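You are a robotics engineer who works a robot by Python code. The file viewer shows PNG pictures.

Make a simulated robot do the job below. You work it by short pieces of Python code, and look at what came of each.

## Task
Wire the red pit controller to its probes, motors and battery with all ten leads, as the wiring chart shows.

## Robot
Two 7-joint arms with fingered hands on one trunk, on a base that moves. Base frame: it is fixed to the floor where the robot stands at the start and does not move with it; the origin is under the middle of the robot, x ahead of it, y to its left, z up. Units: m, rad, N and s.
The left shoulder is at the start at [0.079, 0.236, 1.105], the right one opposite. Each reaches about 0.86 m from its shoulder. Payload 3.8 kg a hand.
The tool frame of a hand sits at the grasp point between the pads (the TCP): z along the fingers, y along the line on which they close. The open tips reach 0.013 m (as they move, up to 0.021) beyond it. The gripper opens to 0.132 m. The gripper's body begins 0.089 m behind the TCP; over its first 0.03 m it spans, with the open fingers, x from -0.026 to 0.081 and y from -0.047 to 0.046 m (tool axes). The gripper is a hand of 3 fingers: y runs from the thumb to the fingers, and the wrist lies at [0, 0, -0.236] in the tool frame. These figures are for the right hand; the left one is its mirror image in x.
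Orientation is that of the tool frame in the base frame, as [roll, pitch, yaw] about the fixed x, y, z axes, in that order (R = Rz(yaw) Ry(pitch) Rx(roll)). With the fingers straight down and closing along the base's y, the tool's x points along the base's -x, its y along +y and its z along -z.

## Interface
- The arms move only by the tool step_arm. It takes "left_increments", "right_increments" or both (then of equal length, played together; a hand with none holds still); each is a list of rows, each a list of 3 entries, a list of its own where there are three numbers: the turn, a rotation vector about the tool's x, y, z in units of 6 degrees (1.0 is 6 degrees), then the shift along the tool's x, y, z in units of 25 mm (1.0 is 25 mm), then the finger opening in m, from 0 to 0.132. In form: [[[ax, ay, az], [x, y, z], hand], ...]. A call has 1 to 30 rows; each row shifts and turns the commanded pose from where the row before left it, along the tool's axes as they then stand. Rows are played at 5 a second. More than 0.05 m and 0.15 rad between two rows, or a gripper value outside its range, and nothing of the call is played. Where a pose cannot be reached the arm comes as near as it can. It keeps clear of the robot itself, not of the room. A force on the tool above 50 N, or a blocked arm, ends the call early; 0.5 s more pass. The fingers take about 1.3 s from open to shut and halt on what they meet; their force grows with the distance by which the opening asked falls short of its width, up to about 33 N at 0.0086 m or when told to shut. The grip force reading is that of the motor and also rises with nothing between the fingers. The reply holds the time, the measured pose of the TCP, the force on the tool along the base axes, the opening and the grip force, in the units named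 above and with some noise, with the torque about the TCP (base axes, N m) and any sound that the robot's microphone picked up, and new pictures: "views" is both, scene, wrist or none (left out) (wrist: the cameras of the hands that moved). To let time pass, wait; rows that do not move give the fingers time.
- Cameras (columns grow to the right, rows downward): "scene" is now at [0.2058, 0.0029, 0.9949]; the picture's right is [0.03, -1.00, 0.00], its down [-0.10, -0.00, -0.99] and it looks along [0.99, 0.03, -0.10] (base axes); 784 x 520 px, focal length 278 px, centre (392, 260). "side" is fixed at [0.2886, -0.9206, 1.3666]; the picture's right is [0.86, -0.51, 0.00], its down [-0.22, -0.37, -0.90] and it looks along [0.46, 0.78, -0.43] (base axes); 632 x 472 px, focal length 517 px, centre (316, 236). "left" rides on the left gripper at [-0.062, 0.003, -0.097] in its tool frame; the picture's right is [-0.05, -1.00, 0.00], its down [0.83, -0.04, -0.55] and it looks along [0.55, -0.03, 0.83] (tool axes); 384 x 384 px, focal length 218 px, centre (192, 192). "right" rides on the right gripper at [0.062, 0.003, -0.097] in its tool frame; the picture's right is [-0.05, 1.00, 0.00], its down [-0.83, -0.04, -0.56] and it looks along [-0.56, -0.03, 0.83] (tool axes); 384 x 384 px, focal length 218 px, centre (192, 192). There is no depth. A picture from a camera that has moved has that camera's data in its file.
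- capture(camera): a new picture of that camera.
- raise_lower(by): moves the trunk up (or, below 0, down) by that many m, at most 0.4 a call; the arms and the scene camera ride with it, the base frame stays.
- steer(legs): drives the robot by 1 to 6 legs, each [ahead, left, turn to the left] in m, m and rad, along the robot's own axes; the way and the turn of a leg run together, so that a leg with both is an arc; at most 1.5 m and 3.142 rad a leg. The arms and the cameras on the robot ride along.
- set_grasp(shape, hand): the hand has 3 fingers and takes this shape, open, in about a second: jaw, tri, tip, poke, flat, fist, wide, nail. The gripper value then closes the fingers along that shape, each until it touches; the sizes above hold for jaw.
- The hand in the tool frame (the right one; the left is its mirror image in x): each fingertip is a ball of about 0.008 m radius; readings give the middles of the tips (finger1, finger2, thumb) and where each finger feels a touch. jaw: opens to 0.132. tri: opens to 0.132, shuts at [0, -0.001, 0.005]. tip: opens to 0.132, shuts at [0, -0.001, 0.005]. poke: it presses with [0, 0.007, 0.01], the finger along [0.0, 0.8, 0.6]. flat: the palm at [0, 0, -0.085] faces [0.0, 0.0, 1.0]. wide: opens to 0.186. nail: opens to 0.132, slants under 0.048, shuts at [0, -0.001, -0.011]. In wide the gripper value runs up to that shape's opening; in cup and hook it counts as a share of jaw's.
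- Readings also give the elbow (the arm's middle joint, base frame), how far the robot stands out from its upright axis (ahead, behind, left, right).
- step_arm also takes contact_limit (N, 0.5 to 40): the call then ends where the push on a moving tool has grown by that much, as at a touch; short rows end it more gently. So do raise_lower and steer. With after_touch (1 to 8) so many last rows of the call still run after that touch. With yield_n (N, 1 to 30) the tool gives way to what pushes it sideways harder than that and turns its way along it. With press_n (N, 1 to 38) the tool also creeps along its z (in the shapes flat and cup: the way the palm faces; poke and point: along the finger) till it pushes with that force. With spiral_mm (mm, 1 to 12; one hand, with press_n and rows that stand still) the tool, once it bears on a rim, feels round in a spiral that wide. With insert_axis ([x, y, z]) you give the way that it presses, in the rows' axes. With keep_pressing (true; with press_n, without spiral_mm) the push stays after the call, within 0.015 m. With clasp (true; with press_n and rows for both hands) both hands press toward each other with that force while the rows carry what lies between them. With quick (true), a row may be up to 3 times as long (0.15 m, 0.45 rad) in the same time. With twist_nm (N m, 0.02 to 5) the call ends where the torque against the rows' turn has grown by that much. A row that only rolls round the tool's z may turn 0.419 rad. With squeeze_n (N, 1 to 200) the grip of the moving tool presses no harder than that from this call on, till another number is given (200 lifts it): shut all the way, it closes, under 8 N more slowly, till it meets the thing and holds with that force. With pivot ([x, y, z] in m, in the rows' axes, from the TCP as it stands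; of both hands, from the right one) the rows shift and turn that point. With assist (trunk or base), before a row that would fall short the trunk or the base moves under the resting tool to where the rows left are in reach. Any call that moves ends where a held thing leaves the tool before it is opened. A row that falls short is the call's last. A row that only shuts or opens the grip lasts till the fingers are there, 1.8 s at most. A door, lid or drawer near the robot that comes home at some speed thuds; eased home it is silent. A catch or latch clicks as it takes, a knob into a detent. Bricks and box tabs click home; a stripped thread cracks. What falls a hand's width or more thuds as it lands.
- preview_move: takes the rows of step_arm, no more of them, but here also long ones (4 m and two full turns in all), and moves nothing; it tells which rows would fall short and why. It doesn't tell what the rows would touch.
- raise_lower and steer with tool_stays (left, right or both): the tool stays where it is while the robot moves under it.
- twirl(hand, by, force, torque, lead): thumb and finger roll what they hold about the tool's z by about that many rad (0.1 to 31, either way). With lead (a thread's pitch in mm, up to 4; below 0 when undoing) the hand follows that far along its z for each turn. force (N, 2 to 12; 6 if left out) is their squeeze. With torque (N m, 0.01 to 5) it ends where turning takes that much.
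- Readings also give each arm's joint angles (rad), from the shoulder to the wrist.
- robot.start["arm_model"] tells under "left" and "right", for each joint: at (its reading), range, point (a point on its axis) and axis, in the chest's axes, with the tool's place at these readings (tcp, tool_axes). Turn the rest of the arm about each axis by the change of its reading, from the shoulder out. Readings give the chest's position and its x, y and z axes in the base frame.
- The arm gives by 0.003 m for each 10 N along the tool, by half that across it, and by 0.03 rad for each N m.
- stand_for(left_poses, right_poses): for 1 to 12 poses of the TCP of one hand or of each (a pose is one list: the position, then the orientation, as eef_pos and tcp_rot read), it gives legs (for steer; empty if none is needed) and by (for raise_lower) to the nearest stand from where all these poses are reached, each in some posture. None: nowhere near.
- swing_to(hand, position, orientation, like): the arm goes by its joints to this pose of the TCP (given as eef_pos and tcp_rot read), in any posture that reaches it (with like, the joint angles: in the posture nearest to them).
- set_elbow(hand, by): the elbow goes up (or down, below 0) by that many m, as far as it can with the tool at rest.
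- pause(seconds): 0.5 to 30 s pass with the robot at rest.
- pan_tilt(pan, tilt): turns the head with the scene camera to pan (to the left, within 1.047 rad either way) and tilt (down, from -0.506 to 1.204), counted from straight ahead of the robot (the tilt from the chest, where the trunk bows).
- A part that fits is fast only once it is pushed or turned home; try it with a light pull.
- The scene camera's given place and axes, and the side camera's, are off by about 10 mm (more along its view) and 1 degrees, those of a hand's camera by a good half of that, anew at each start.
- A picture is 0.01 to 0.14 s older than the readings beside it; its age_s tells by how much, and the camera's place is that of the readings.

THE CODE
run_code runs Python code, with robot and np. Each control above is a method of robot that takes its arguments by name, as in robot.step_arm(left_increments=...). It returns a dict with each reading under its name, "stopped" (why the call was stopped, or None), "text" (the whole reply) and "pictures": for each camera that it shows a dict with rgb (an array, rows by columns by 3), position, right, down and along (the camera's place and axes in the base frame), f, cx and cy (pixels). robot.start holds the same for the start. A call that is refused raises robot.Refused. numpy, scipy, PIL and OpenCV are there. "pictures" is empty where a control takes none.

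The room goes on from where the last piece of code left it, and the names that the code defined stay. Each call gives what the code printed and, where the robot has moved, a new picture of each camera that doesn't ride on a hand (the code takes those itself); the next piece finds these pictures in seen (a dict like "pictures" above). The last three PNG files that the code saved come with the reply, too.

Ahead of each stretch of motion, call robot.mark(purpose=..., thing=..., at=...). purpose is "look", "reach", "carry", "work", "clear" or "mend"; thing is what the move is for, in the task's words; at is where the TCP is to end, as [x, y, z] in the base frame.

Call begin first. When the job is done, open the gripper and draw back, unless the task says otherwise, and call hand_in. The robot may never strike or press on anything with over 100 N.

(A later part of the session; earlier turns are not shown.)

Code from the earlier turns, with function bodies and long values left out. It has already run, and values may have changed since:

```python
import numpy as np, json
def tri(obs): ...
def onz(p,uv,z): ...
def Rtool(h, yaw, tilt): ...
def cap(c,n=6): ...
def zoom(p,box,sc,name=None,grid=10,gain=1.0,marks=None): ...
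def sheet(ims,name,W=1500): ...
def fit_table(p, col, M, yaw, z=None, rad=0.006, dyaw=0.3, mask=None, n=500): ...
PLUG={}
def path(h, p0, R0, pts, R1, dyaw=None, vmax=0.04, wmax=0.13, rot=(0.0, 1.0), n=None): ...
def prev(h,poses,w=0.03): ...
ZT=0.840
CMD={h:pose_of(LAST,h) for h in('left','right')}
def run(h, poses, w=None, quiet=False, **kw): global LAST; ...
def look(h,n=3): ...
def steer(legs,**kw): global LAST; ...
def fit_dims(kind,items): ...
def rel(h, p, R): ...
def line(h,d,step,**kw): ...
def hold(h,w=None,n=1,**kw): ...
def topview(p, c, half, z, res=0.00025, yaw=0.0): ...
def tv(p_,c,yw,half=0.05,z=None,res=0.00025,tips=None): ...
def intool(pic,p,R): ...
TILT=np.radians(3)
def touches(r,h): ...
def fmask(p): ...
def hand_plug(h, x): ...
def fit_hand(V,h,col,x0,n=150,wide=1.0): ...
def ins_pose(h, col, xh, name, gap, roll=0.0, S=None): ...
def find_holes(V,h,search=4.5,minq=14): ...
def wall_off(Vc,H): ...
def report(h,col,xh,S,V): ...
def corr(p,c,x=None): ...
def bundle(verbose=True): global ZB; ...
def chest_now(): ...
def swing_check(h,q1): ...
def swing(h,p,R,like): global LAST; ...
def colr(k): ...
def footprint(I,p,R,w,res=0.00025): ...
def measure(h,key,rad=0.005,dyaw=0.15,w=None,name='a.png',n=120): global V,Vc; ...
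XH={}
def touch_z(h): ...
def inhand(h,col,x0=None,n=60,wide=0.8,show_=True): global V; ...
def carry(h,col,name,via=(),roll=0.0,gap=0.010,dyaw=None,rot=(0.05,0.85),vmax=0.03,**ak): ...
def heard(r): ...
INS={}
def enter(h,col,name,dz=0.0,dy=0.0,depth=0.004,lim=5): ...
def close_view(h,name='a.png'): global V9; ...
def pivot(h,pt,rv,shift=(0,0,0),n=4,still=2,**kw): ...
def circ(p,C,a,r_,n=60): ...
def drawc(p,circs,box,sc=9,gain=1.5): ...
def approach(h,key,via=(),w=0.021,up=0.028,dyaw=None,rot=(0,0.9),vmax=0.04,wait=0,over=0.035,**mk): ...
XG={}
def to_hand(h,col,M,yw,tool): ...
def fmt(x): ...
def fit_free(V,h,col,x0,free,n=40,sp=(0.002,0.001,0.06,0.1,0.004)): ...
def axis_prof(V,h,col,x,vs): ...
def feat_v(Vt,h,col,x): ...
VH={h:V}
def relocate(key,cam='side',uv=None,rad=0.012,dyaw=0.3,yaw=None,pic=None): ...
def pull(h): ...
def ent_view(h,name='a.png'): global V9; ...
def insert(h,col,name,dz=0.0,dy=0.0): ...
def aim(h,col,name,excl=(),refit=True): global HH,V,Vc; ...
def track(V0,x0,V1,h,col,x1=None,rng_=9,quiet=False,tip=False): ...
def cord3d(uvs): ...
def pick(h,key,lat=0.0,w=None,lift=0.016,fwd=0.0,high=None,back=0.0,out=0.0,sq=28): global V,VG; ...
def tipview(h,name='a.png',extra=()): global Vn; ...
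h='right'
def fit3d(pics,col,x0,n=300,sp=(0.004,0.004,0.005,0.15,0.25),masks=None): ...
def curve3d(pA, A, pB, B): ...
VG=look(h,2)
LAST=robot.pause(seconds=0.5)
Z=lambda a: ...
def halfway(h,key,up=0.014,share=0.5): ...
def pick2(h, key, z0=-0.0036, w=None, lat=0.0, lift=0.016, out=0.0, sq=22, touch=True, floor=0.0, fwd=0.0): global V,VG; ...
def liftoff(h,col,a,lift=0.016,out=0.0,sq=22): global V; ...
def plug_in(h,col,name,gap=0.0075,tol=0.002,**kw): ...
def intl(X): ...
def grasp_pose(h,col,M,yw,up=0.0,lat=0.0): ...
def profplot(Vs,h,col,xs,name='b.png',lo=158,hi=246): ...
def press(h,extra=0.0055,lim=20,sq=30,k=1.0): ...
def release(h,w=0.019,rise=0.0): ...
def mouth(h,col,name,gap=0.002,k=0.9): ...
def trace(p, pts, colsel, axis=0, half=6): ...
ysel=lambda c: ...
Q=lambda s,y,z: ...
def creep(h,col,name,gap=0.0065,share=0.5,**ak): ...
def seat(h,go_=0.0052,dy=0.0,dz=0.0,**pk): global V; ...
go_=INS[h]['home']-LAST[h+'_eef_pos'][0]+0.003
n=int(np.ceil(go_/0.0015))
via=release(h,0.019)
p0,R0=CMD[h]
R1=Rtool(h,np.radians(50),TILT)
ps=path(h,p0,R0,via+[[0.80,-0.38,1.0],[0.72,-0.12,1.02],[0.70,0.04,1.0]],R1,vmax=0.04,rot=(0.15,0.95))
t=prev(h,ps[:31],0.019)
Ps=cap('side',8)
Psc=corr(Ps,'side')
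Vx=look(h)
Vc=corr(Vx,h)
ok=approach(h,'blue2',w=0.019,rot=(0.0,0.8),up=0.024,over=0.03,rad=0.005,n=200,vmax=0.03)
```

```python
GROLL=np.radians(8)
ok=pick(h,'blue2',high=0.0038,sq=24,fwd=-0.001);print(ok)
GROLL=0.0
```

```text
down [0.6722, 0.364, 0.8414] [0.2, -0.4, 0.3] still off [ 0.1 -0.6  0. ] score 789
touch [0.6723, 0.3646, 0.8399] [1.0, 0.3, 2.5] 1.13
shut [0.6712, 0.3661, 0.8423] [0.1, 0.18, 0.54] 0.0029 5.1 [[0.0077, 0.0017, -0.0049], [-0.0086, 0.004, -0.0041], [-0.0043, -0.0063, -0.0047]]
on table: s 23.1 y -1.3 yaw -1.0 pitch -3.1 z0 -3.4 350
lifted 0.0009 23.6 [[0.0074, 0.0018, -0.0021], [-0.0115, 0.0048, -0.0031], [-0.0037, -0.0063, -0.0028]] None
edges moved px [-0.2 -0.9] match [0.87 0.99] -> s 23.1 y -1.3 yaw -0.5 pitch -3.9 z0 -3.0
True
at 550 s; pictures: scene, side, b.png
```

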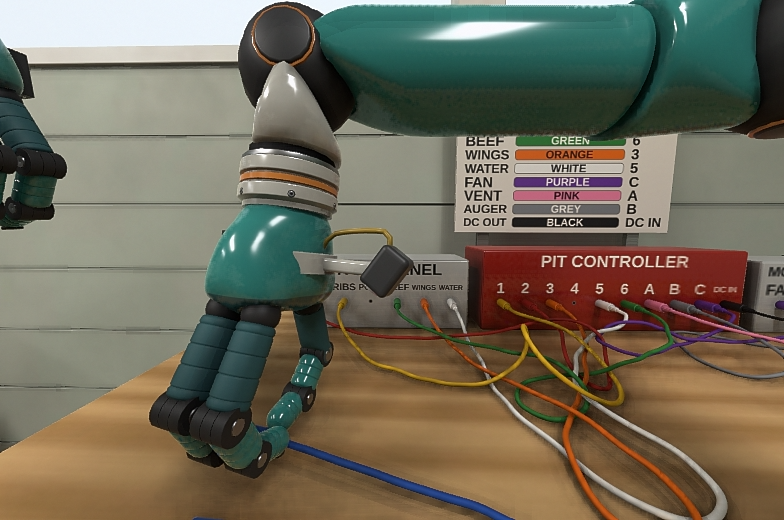

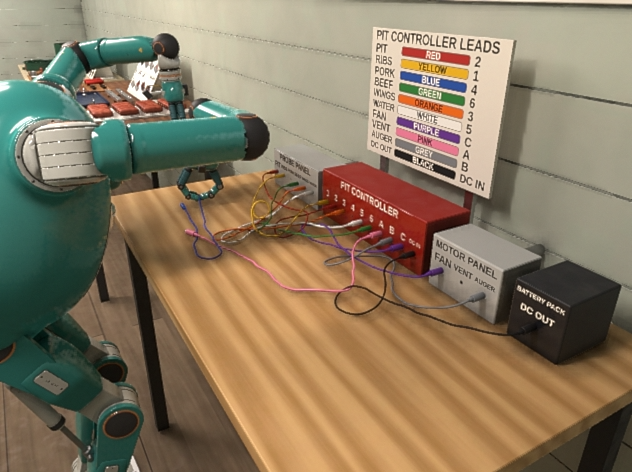

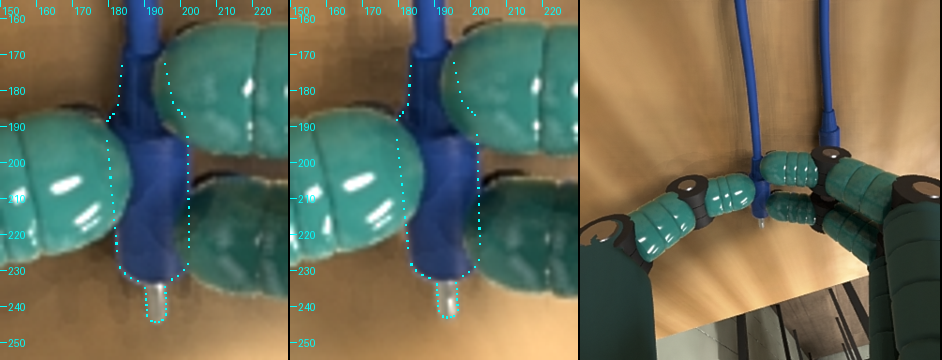

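```python
XH[h][0]-=0.0003;XH[h][4]-=0.0003
p0,R0=CMD[h]
carry(h,'blue','4',via=[p0+[0.01,-0.02,0.08],[0.72,0.19,1.01],[0.79,0.04,0.975]],roll=np.radians(1),vmax=0.026,gap=0.02,rot=(0.05,0.75))
print(LAST[h+'_wrist_force'])
V=look(h,6);profplot([VG,VH[h],V],h,'blue',[XG[h],XH[h],XH[h]],hi=250)
```

```text
t 555.0 right p [0.874, 0.0157, 0.8784] rot [3.125, 0.065, -3.129] F [0.4, -0.7, -0.6] w 0.0008 g 23.9 q [1.782, 1.159, -1.3, 1.489, 1.62, -1.449, -0.853] elb [0.6173, -0.1621, 1.129] stop None
   right_touch: [[0.0067, 0.0023, -0.0029], [-0.0119, 0.0032, -0.0029], [-0.0026, -0.0064, -0.0034]]
   stops so far: 1
   off aim mm [-1.9 -1.  -3.3] mrad [-0.  4.  5.]
touch [[0.0067, 0.0023, -0.0029], [-0.0119, 0.0032, -0.0029], [-0.0026, -0.0064, -0.0034]]
holes ['4'] offset mm [ 0.4 -0.3  0.7] res px [ 0. -0.]
socket minus pin tip mm [22.3  0.5  4.1] plug yaw, pitch deg [ 0.3 -0.2]
edges moved px [-0.1  0.9] match [0.75 0.98] -> s 22.8 y -1.4 yaw -0.3 pitch -4.1 z0 -4.1
socket minus pin tip mm [22.3  0.4  3.8] plug yaw, pitch deg [ 0.5 -0.3]
[0.4, -0.7, -0.6]
at 555 s; pictures: scene, side, a.png, b.png
```

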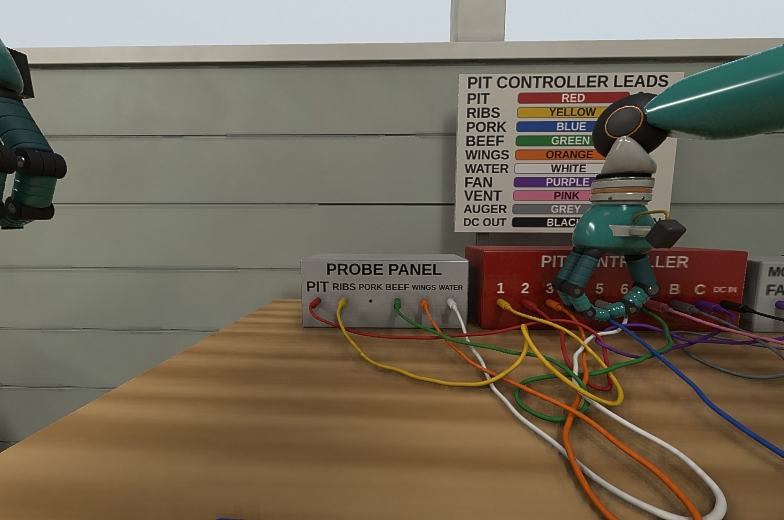

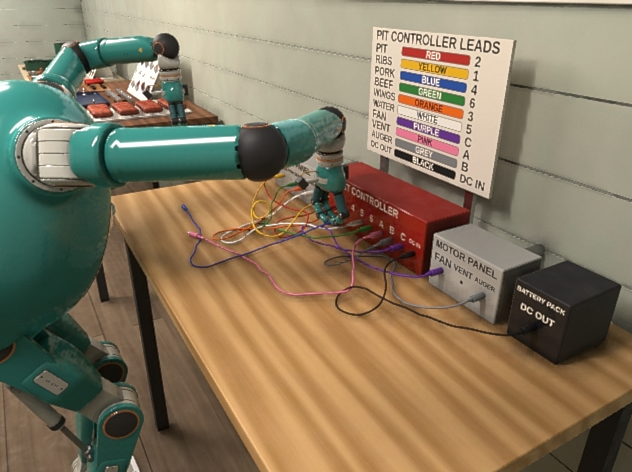

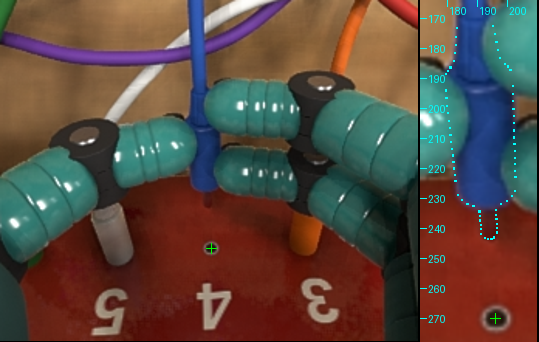

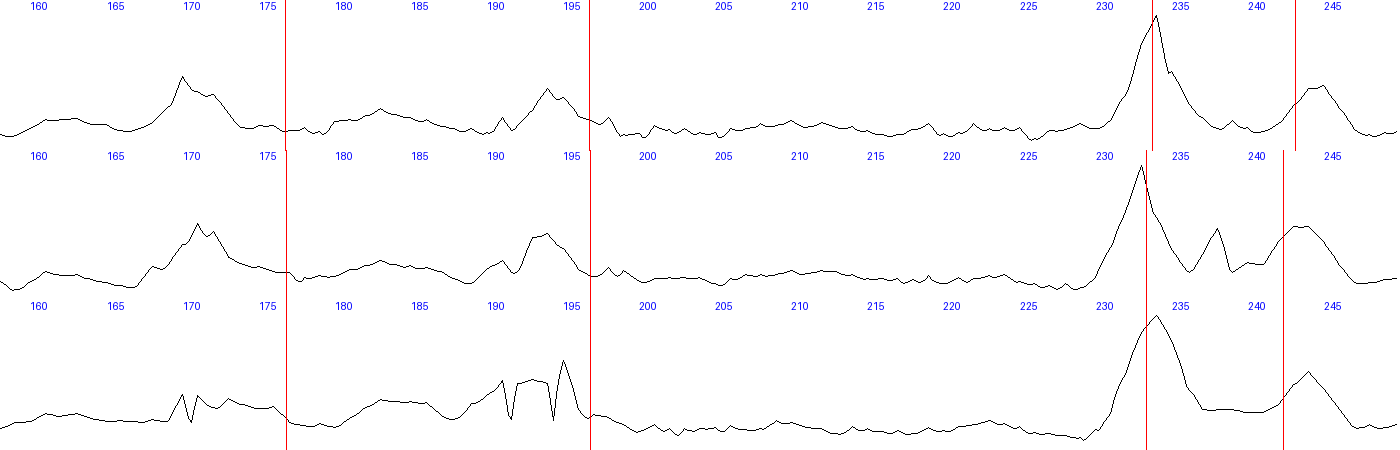

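```python
XH[h][3]=np.radians(-3.2);XH[h][4]=-0.0037;VH[h]=V
creep(h,'blue','4',gap=0.008,share=0.3,refit=False)
if '4' in HH and abs(LAST[h+'_wrist_force'][2])<3: mouth(h,'blue','4')
```

```text
crept; off aim [-0.4 -0.5 -3.6] [1.0, 0.9, 0.4]
touch [[0.0071, 0.0015, -0.0025], [-0.0106, 0.0043, -0.0031], [-0.0024, -0.0062, -0.0033]]
holes ['4'] offset mm [0.2 0.1 0.3] res px [-0. -0.]
socket minus pin tip mm [6.9 0.2 0.9] plug yaw, pitch deg [0.5 0.5]
t 556.8 right p [0.8935, 0.017, 0.8807] rot [3.124, 0.064, -3.133] F [-0.3, 0.2, -0.1] w 0.0008 g 23.7 q [1.798, 1.107, -1.295, 1.382, 1.618, -1.464, -0.906] elb [0.6264, -0.1476, 1.1294] stop None
   right_touch: [[0.0082, 0.0014, -0.0028], [-0.012, 0.004, -0.0036], [-0.0032, -0.0051, -0.0024]]
   stops so far: 1
   off aim mm [-1.   0.  -4.1] mrad [1. 5. 1.]
tip [0.9298 0.0157 0.8847] px [194.2 243. ] target px [193.9 246.9]
at 557 s; pictures: scene, side, a.png
```

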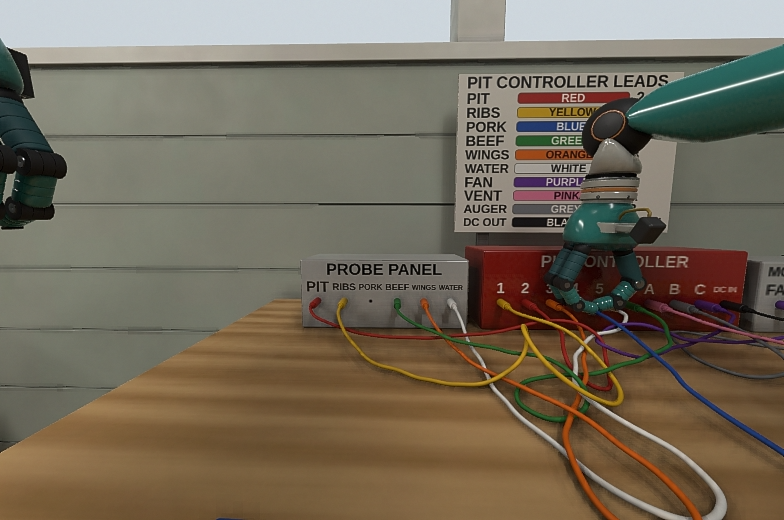

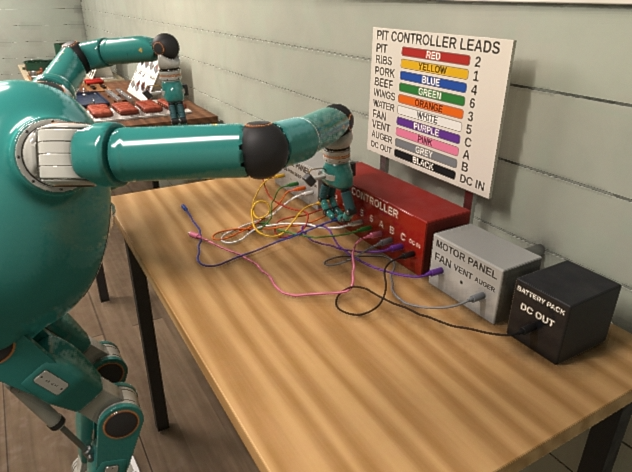

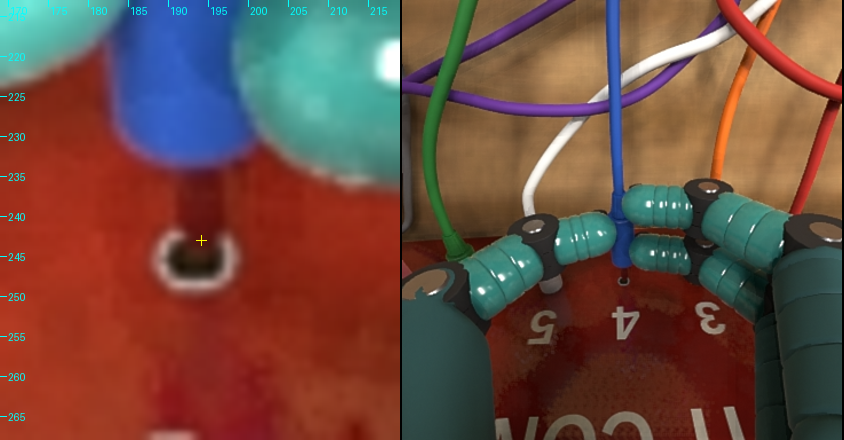

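```python
print(seat(h,0.0065,dy=-0.0004,extra=0.0045,lim=18,k=0.6))
```

```text
depth 2.9 [-2.1, -0.6, -0.1] 
edges moved px [ 0.  -0.4] match [0.98 1.  ] -> s 22.8 y -1.4 yaw -0.1 pitch -3.7 z0 -3.6
press: to home -1.6 F [-15.9, -1.73, 1.62]  ['heard: snap'] [[0.0068, 0.0015, -0.0028], [-0.0107, 0.0043, -0.0032], [-0.0042, -0.0056, -0.0031]]
edges moved px [-0.7 -0.3] match [0.88 0.99] -> s 22.8 y -1.6 yaw -0.7 pitch -2.5 z0 -3.2
pull [4.47, -0.8, 0.89] [] [0.9116, 0.0169, 0.8801]
True
at 569 s; pictures: scene, side, a.png
```

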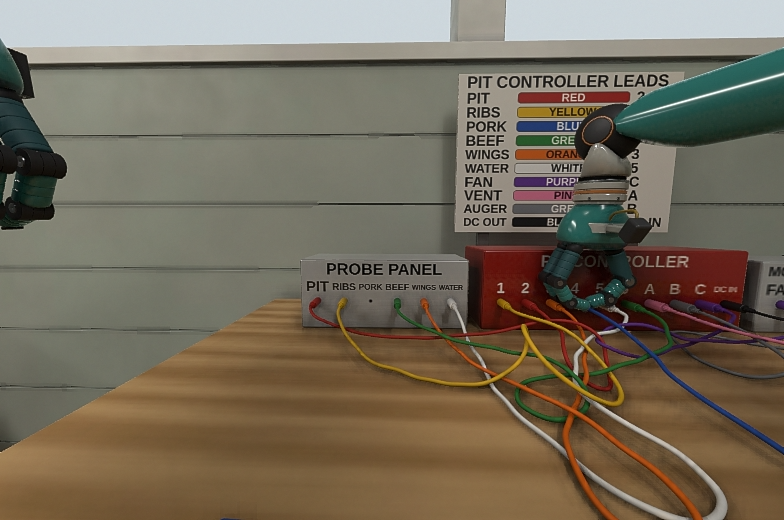

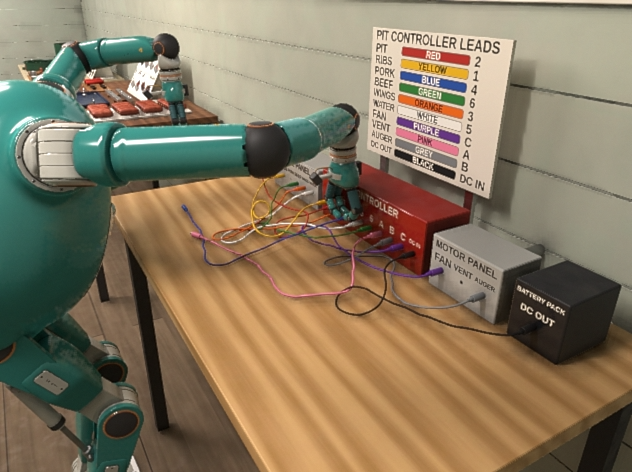

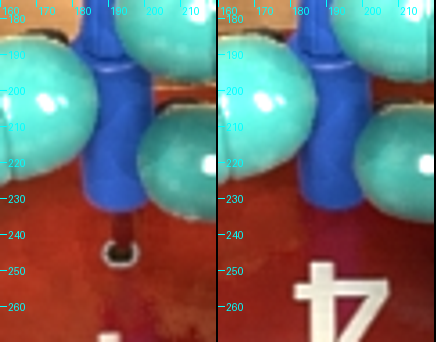

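```python
Ps=cap('side',6)
relocate('blue1','side',pic=Ps,rad=0.012,dyaw=0.25).save('b.png')
via=release(h,0.011,rise=0.0008);p0,R0=CMD[h]
ok=approach(h,'blue1',via=[p0+[0,0,0.025],p0+[-0.02,0,0.055],[0.78,0.13,1.0],[0.65,0.30,0.96]],w=0.019,wait=2,rot=(0.12,0.9),up=0.024,over=0.028,rad=0.008,n=250);print(ok)
```

```text
blue1 [0.6298 0.3535 0.8454] 86 1086 moved [  0. -18.   0.]
released 0.0112 [-0.1, 0.5, 0.1] None []
t 579.0 right p [0.6237, 0.3439, 0.8649] rot [3.139, 0.056, -1.633] F [0.3, 0.7, -0.3] w 0.0172 g 0.1 q [1.95, 0.497, -1.337, 1.967, 1.545, -1.475, -1.194] elb [0.6837, 0.0402, 1.112] stop None
   stops so far: 1
   off aim mm [-5.6 -0.9  1.9] mrad [4. 2. 2.]
blue1 [0.63   0.3579 0.8454] yaw 86.7 score 863 moved mm [0.2 4.4 0. ]
True
at 579 s; pictures: scene, side, b.png, a.png
```

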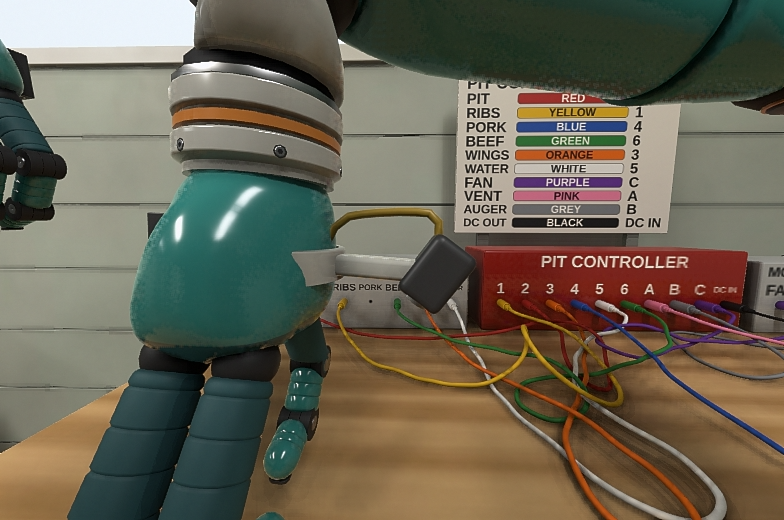

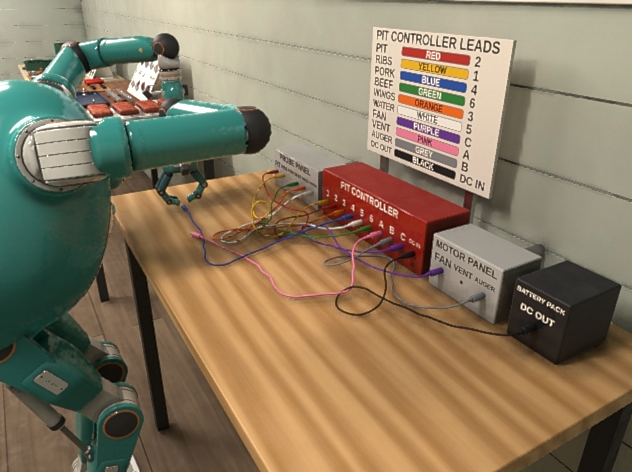

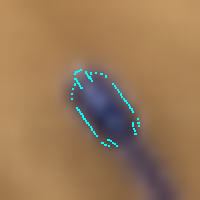

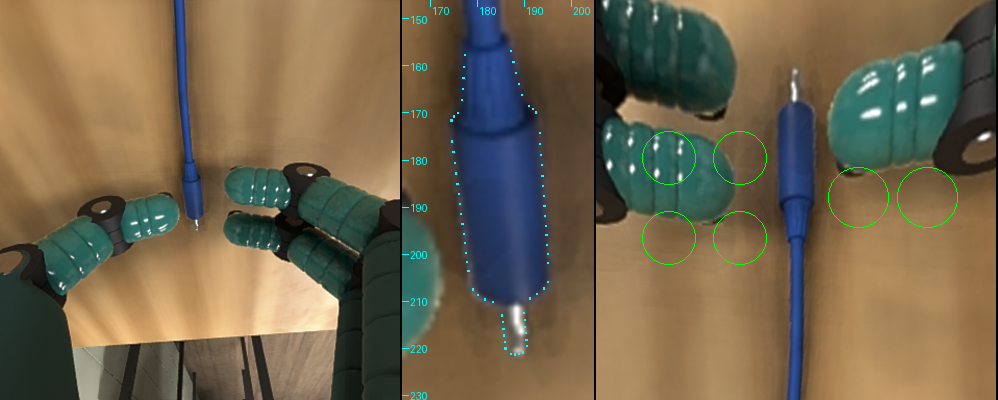

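```python
ok=pick(h,'blue1',high=0.005,sq=24,fwd=-0.001,w=0.020);print(ok)
```

```text
down [0.6301, 0.3491, 0.8407] [0.0, 0.1, 0.4] still off [-0.3 -0.6  0. ] score 808
touch [0.6303, 0.35, 0.8379] [-0.1, -0.5, 2.7] 0.66
shut [0.6293, 0.3488, 0.8412] [-0.18, 0.19, 1.1] 0.0033 5.4 [[0.0072, 0.0025, -0.0041], [-0.0098, 0.0045, -0.0039], [-0.0039, -0.0058, -0.0047]]
on table: s 22.3 y -1.3 yaw -0.9 pitch -3.2 z0 -4.2 388
lifted 0.0011 24.1 [[0.0072, 0.0017, -0.0039], [-0.0108, 0.0046, -0.0033], [-0.0038, -0.0056, -0.0028]] None
edges moved px [-0.9 -0.9] match [0.83 0.98] -> s 22.3 y -1.3 yaw -0.7 pitch -3.0 z0 -3.5
True
at 586 s; pictures: scene, side, b.png
```

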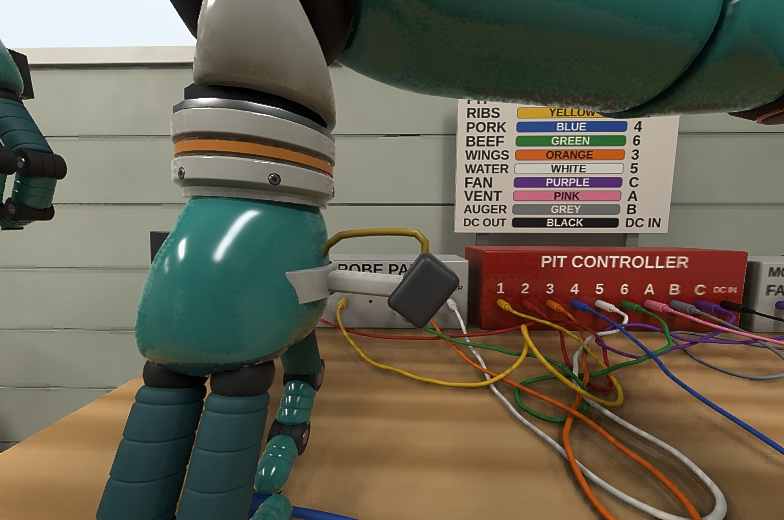

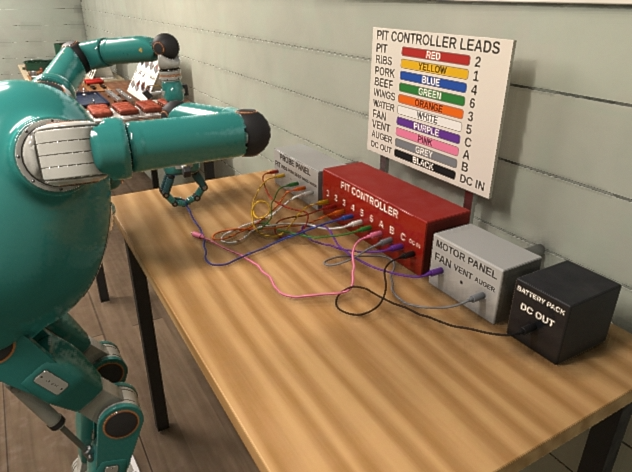

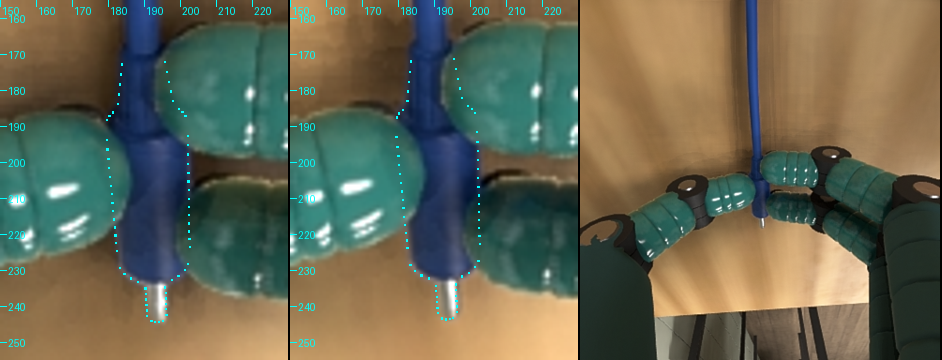

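```python
p0,R0=CMD[h]
carry(h,'blue','PORK',via=[p0+[0.02,0.015,0.04],[0.75,0.365,0.92]],roll=np.radians(1.5),vmax=0.02,gap=0.02,rot=(0.05,0.75),refit=False)
print(LAST[h+'_wrist_force'])
V=look(h,6);profplot([VG,VH[h],V],h,'blue',[XG[h],XH[h],XH[h]],'c.png',hi=250)
Ps=cap('side',4);zoom(Ps,(160,170,380,330),4,'b.png',grid=20,gain=1.1)
```

```text
t 590.6 right p [0.8753, 0.3259, 0.8802] rot [3.118, 0.056, -3.128] F [-0.7, -1.0, 0.5] w 0.0003 g 24.0 q [1.988, 0.379, -1.323, 0.993, 1.564, -1.51, -0.552] elb [0.6846, 0.0788, 1.1199] stop None
   right_touch: [[0.0072, 0.0031, -0.0029], [-0.0118, 0.0036, -0.0039], [-0.0024, -0.0058, -0.0025]]
   stops so far: 1
   off aim mm [ 0.  -0.2 -1.4] mrad [-2. -3.  3.]
touch [[0.0072, 0.0031, -0.0029], [-0.0118, 0.0036, -0.0039], [-0.0024, -0.0058, -0.0025]]
holes ['PORK'] offset mm [0.5 1.4 0.9] res px [-0. -0.]
socket minus pin tip mm [20.5  1.5  2.1] plug yaw, pitch deg [0.1 0.2]
[-0.7, -1.0, 0.5]
at 591 s; pictures: scene, side, a.png, c.png, b.png
```

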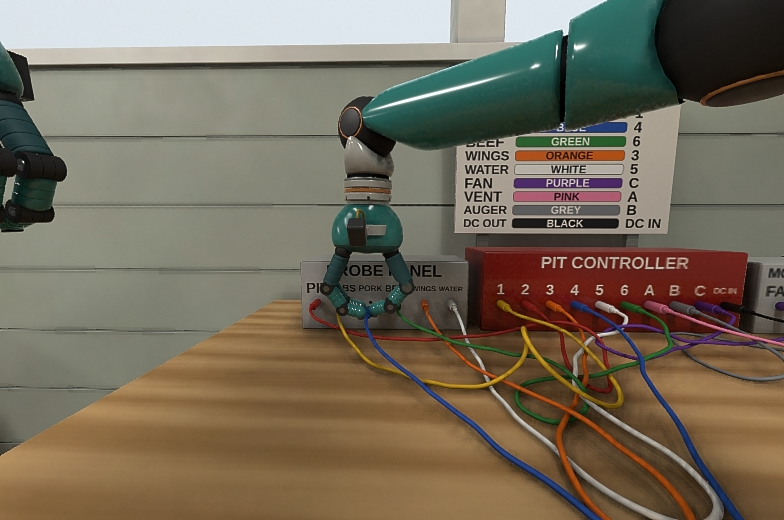

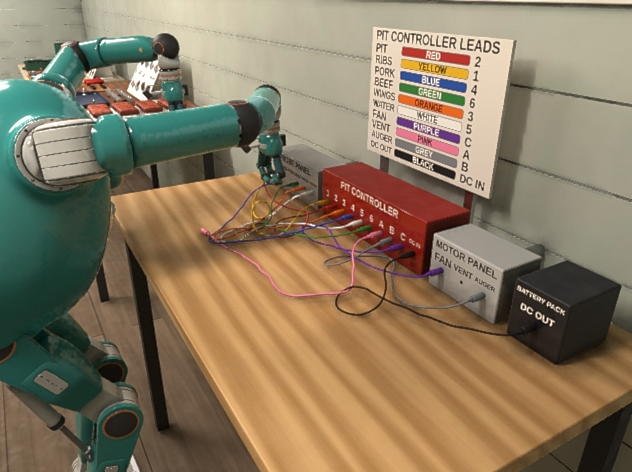

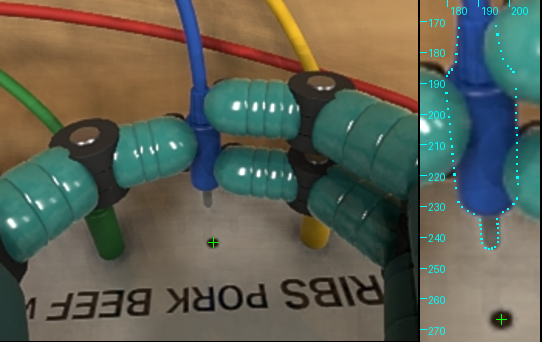

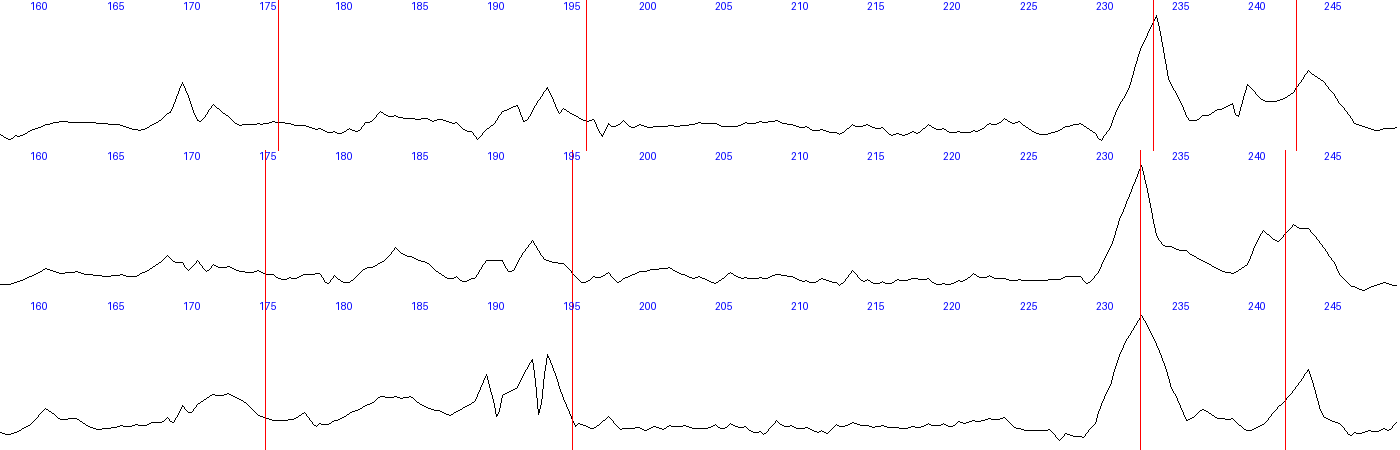

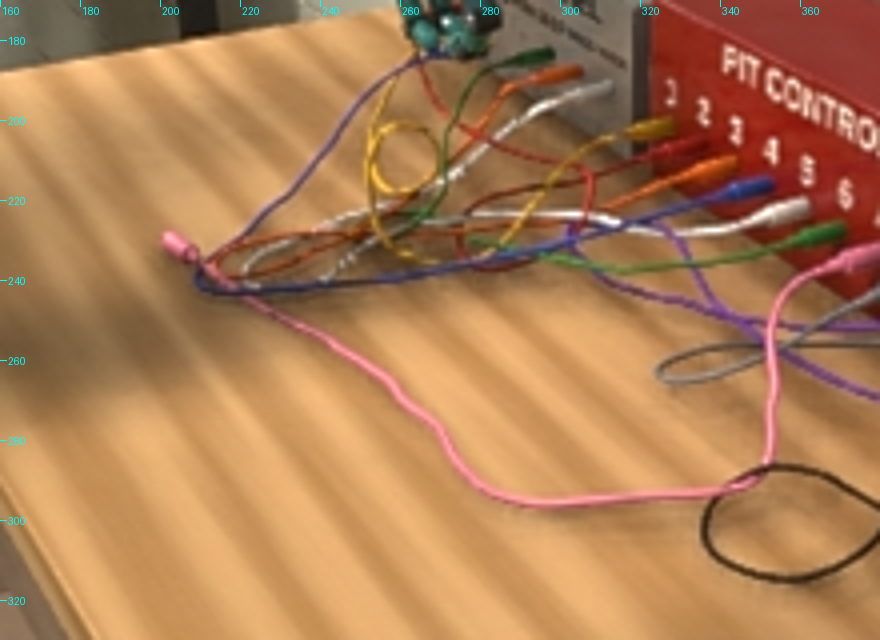

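```python
XH[h][0]-=0.0003;XH[h][4]-=0.0003;VH[h]=V
creep(h,'blue','PORK',gap=0.008,share=0.3,refit=False)
if 'PORK' in HH and abs(LAST[h+'_wrist_force'][2])<3: mouth(h,'blue','PORK')
```

```text
crept; off aim [-0.5  0.4 -0.4] [-0.1, 0.3, 0.3]
touch [[0.0076, 0.0026, -0.0031], [-0.0124, 0.0037, -0.0025], [-0.0027, -0.006, -0.0033]]
holes ['PORK'] offset mm [0.7 1.2 0.9] res px [-0. -0.]
socket minus pin tip mm [ 8.7 -0.8 -0.5] plug yaw, pitch deg [0.3 0.2]
t 592.4 right p [0.8959, 0.326, 0.8817] rot [3.121, 0.055, -3.128] F [-0.8, -0.2, 0.5] w 0.0003 g 24.6 q [2.004, 0.312, -1.316, 0.822, 1.564, -1.515, -0.654] elb [0.6797, 0.1014, 1.1203] stop None
   right_touch: [[0.0062, 0.0024, -0.0027], [-0.0119, 0.0042, -0.0028], [-0.0036, -0.0056, -0.0031]]
   stops so far: 1
   off aim mm [ 1.1 -0.7 -0.8] mrad [-5. -2.  2.]
tip [0.9316 0.3247 0.8855] px [193.8 242.5] target px [195.8 243.4]
at 593 s; pictures: scene, side, a.png
```

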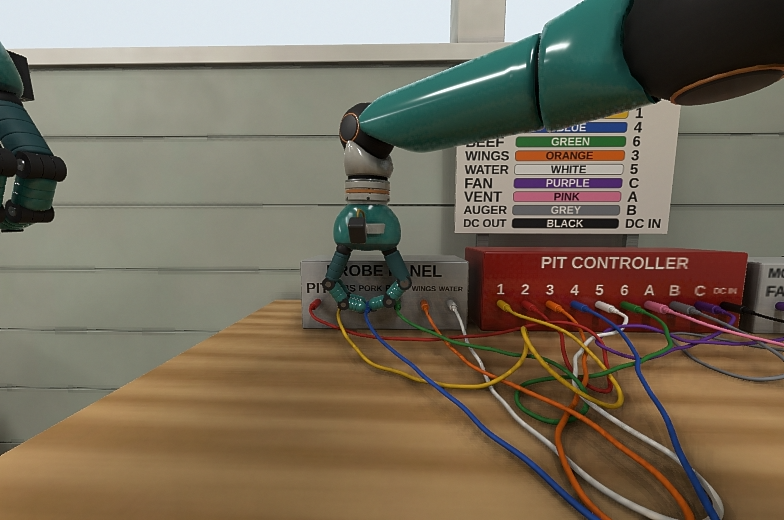

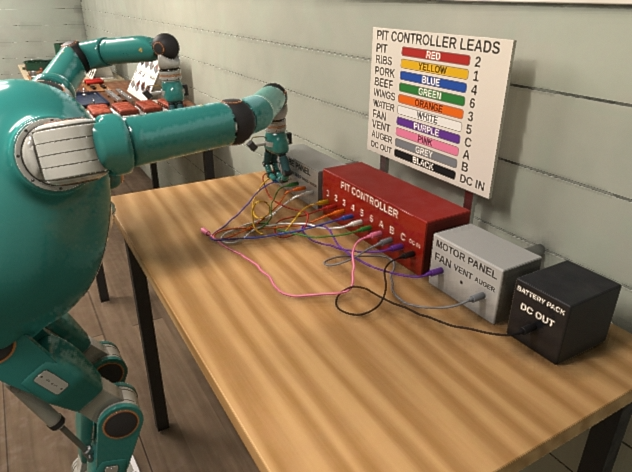

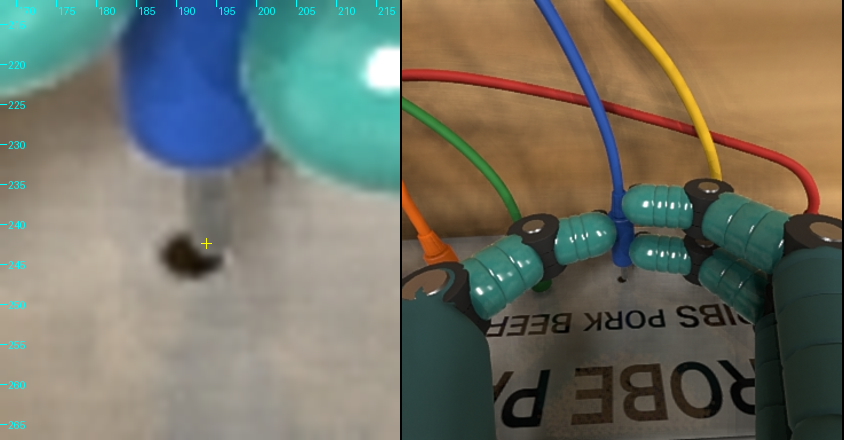

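```python
print(seat(h,0.006,dy=-0.0012,dz=-0.0002,extra=0.0045,lim=18,k=0.6))
```

```text
depth 4.2 [-1.2, -0.4, 0.7] 
edges moved px [0.  0.2] match [0.95 1.  ] -> s 22.0 y -1.3 yaw -0.1 pitch -2.7 z0 -3.9
press: to home -0.2 F [-11.67, -2.55, 0.39]  ['heard: snap'] [[0.0067, 0.0029, -0.0027], [-0.0094, 0.0041, -0.0029], [-0.0043, -0.0054, -0.0031]]
edges moved px [-0.1 -0.2] match [0.93 1.  ] -> s 22.0 y -1.3 yaw -0.4 pitch -3.1 z0 -3.7
pull [6.99, 2.16, -0.81] [] [0.9101, 0.3257, 0.8812]
True
at 598 s; pictures: scene, side, a.png
```

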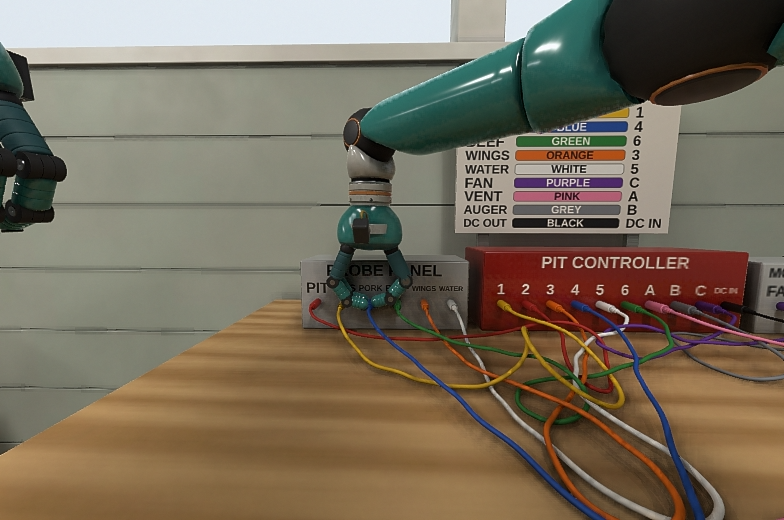

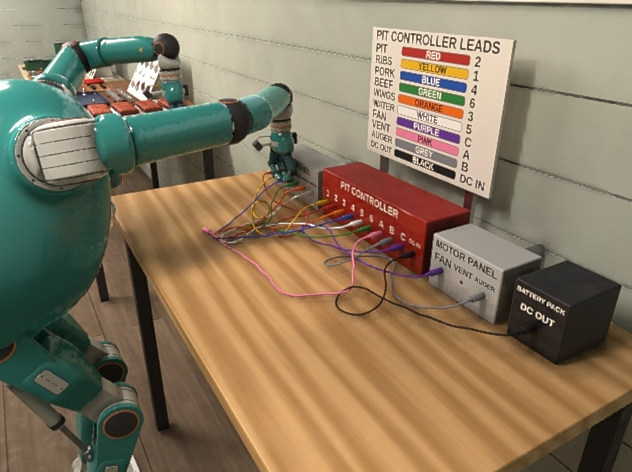

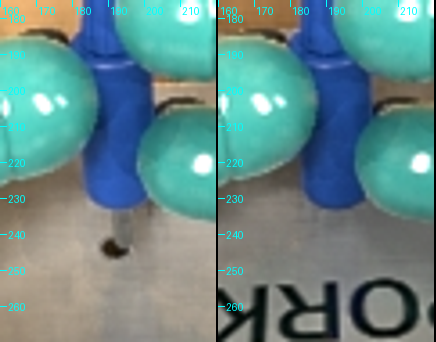

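```python
Ps=cap('side',8);Psc=corr(Ps,'side');print(onz(Psc,(206,231),ZT+0.008))
zoom(Ps,(185,205,265,265),12,'b.png',grid=10,gain=1.1)
via=release(h,0.011,rise=0.0008);p0,R0=CMD[h]
R1=Rtool(h,np.radians(90),TILT)
ps=path(h,p0,R0,[p0+[0,0,0.025],p0+[-0.02,0,0.055],[0.76,0.33,0.98],[0.64,0.335,0.945]],R1,vmax=0.035,rot=(0.2,0.95));t=prev(h,ps[:31],0.021);print(len(ps),t[:100])
if t.startswith('every'):
    robot.mark(purpose="reach",thing="pink lead's plug",at=[0.637,0.19,0.843])
    run(h,ps,[0.011,0.011]+[0.021]*(len(ps)-3))
    if not LAST['stopped']: steer([[0,-0.15,0]],contact_limit=4)
V=look(h,4);Vc=corr(V,h);Ps=cap('side',8);Psc=corr(Ps,'side')
sheet([zoom(V,(70,0,310,200),3.5,grid=20),zoom(Ps,(185,205,265,265),8,grid=10,gain=1.1)],'a.png')
```

```text
[0.6281 0.1842 0.848 ]
released 0.0103 [0.5, 1.9, 0.2] [None, None, [0.0008, -0.0407, -0.0097]] []
18 every row is in reach
right fingertips at the last pose, as now bent (base frame): [[0.627, 0.322, 0
t 602.8 right p [0.6391, 0.3359, 0.9432] rot [-3.137, 0.05, -1.57] F [0.1, -0.1, -0.6] w 0.0203 g 0.0 q [2.019, 0.548, -1.18, 1.936, 1.686, -1.611, -1.312] elb [0.6856, 0.0286, 1.1512] stop None
   stops so far: 1
   off aim mm [-0.9  0.9 -1.8] mrad [-2. -5.  1.]
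base [0.2855, 0.1201, -0.003] chest [0.3164, 0.1222, 1.1054] [0.9188, -0.0033, -0.3947] None
at 606 s; pictures: scene, side, b.png, a.png
```

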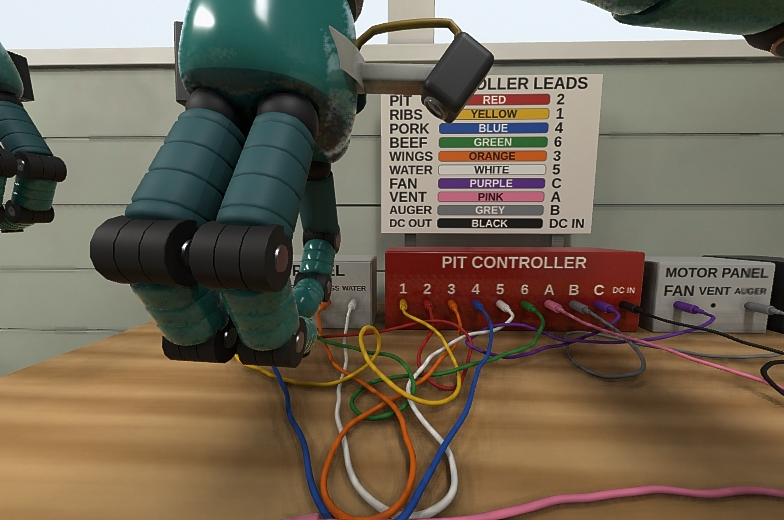

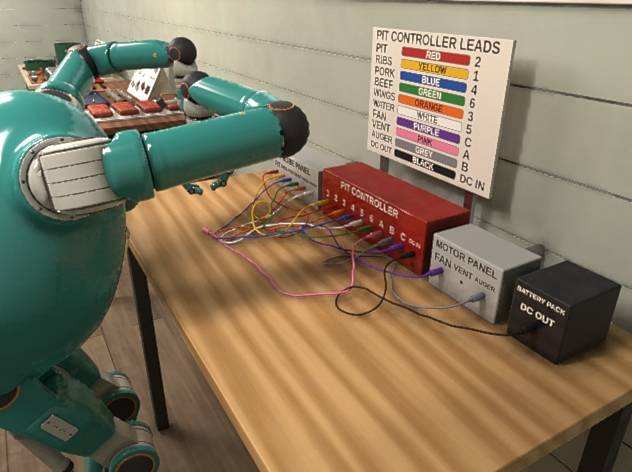

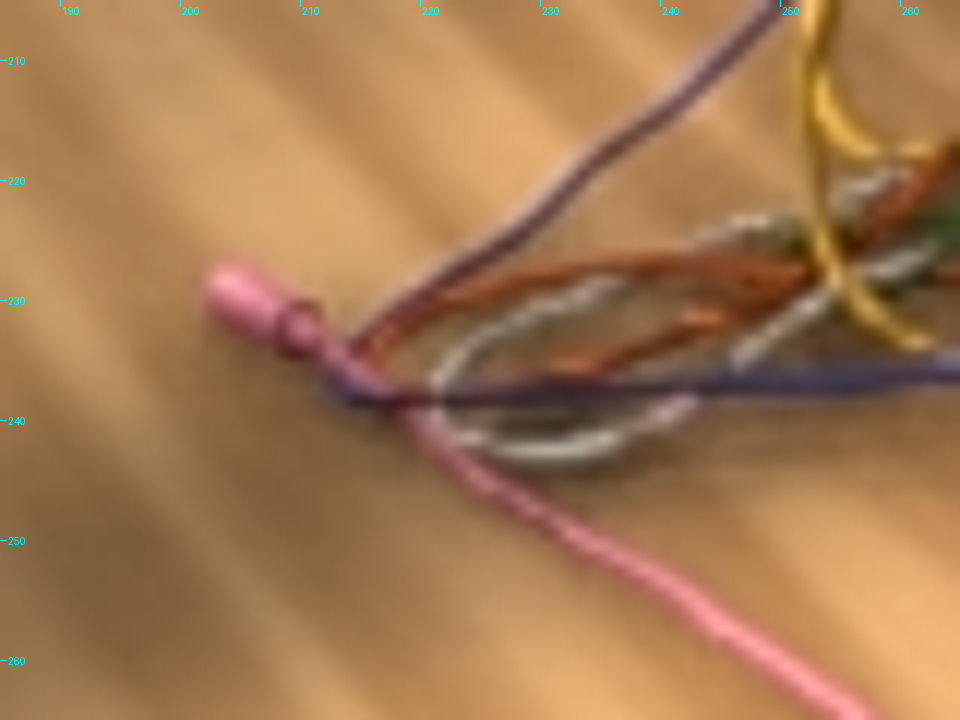

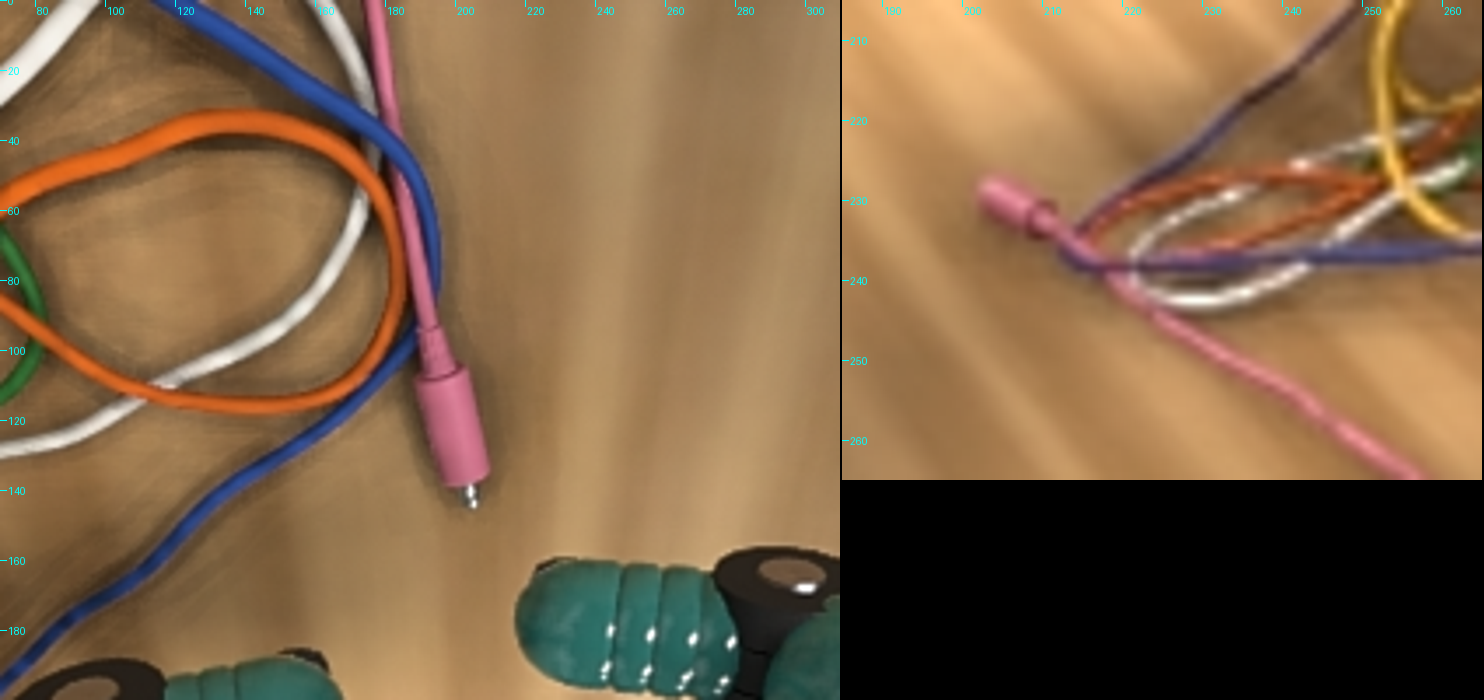

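```python
X,res=tri([(Vc,(199.5,121)),(Psc,(206.3,230.3))]);print(X,res)
x,F_,a_=fit3d([Vc,Psc],'pink',list(X)+[np.radians(100),0],sp=(0.003,0.003,0.003,0.12,0.15))
M,yw,q=fit_table(Vc,'pink',x[:3],x[3],z=ZT+0.0062,rad=0.004,dyaw=0.15,n=200);print(M,np.degrees(yw),q);PLUG['pink1']=[M,yw]
V0=Vc
ok=approach(h,'pink1',w=0.021,rot=(0.0,0.8),up=0.026,over=0.0,rad=0.005,n=200,vmax=0.025);print(ok)
x,F_,a_=fit3d([Vc,V0,Psc],'pink',list(PLUG['pink1'][0])+[PLUG['pink1'][1],0],sp=(0.002,0.002,0.003,0.08,0.15),masks=[fmask(Vc),None,None])
```

```text
[0.6301 0.1854 0.8488] [array([0.8, 0.3]), array([0.3, 0. ])]
[0.6309 0.1864 0.8475] [99.8 -4.5] 1442
[0.6308 0.1867 0.8462] 101.3733517702935 744.2994332645011
t 607.7 right p [0.6333, 0.1794, 0.8649] rot [-3.141, 0.051, -1.376] F [0.7, -0.8, -0.3] w 0.0203 g 0.2 q [1.881, 0.534, -1.285, 1.979, 1.524, -1.531, -1.494] elb [0.6867, -0.1272, 1.1005] stop None
   stops so far: 1
   off aim mm [ 0.9  0.7 -0.1] mrad [-1. -1. -4.]
pink1 [0.6311 0.1864 0.8462] yaw 101.8 score 531 moved mm [ 0.4 -0.3  0. ]
True
[0.631  0.1863 0.8474] [101.1  -3.3] 1953
at 608 s; pictures: scene, side, a.png
```

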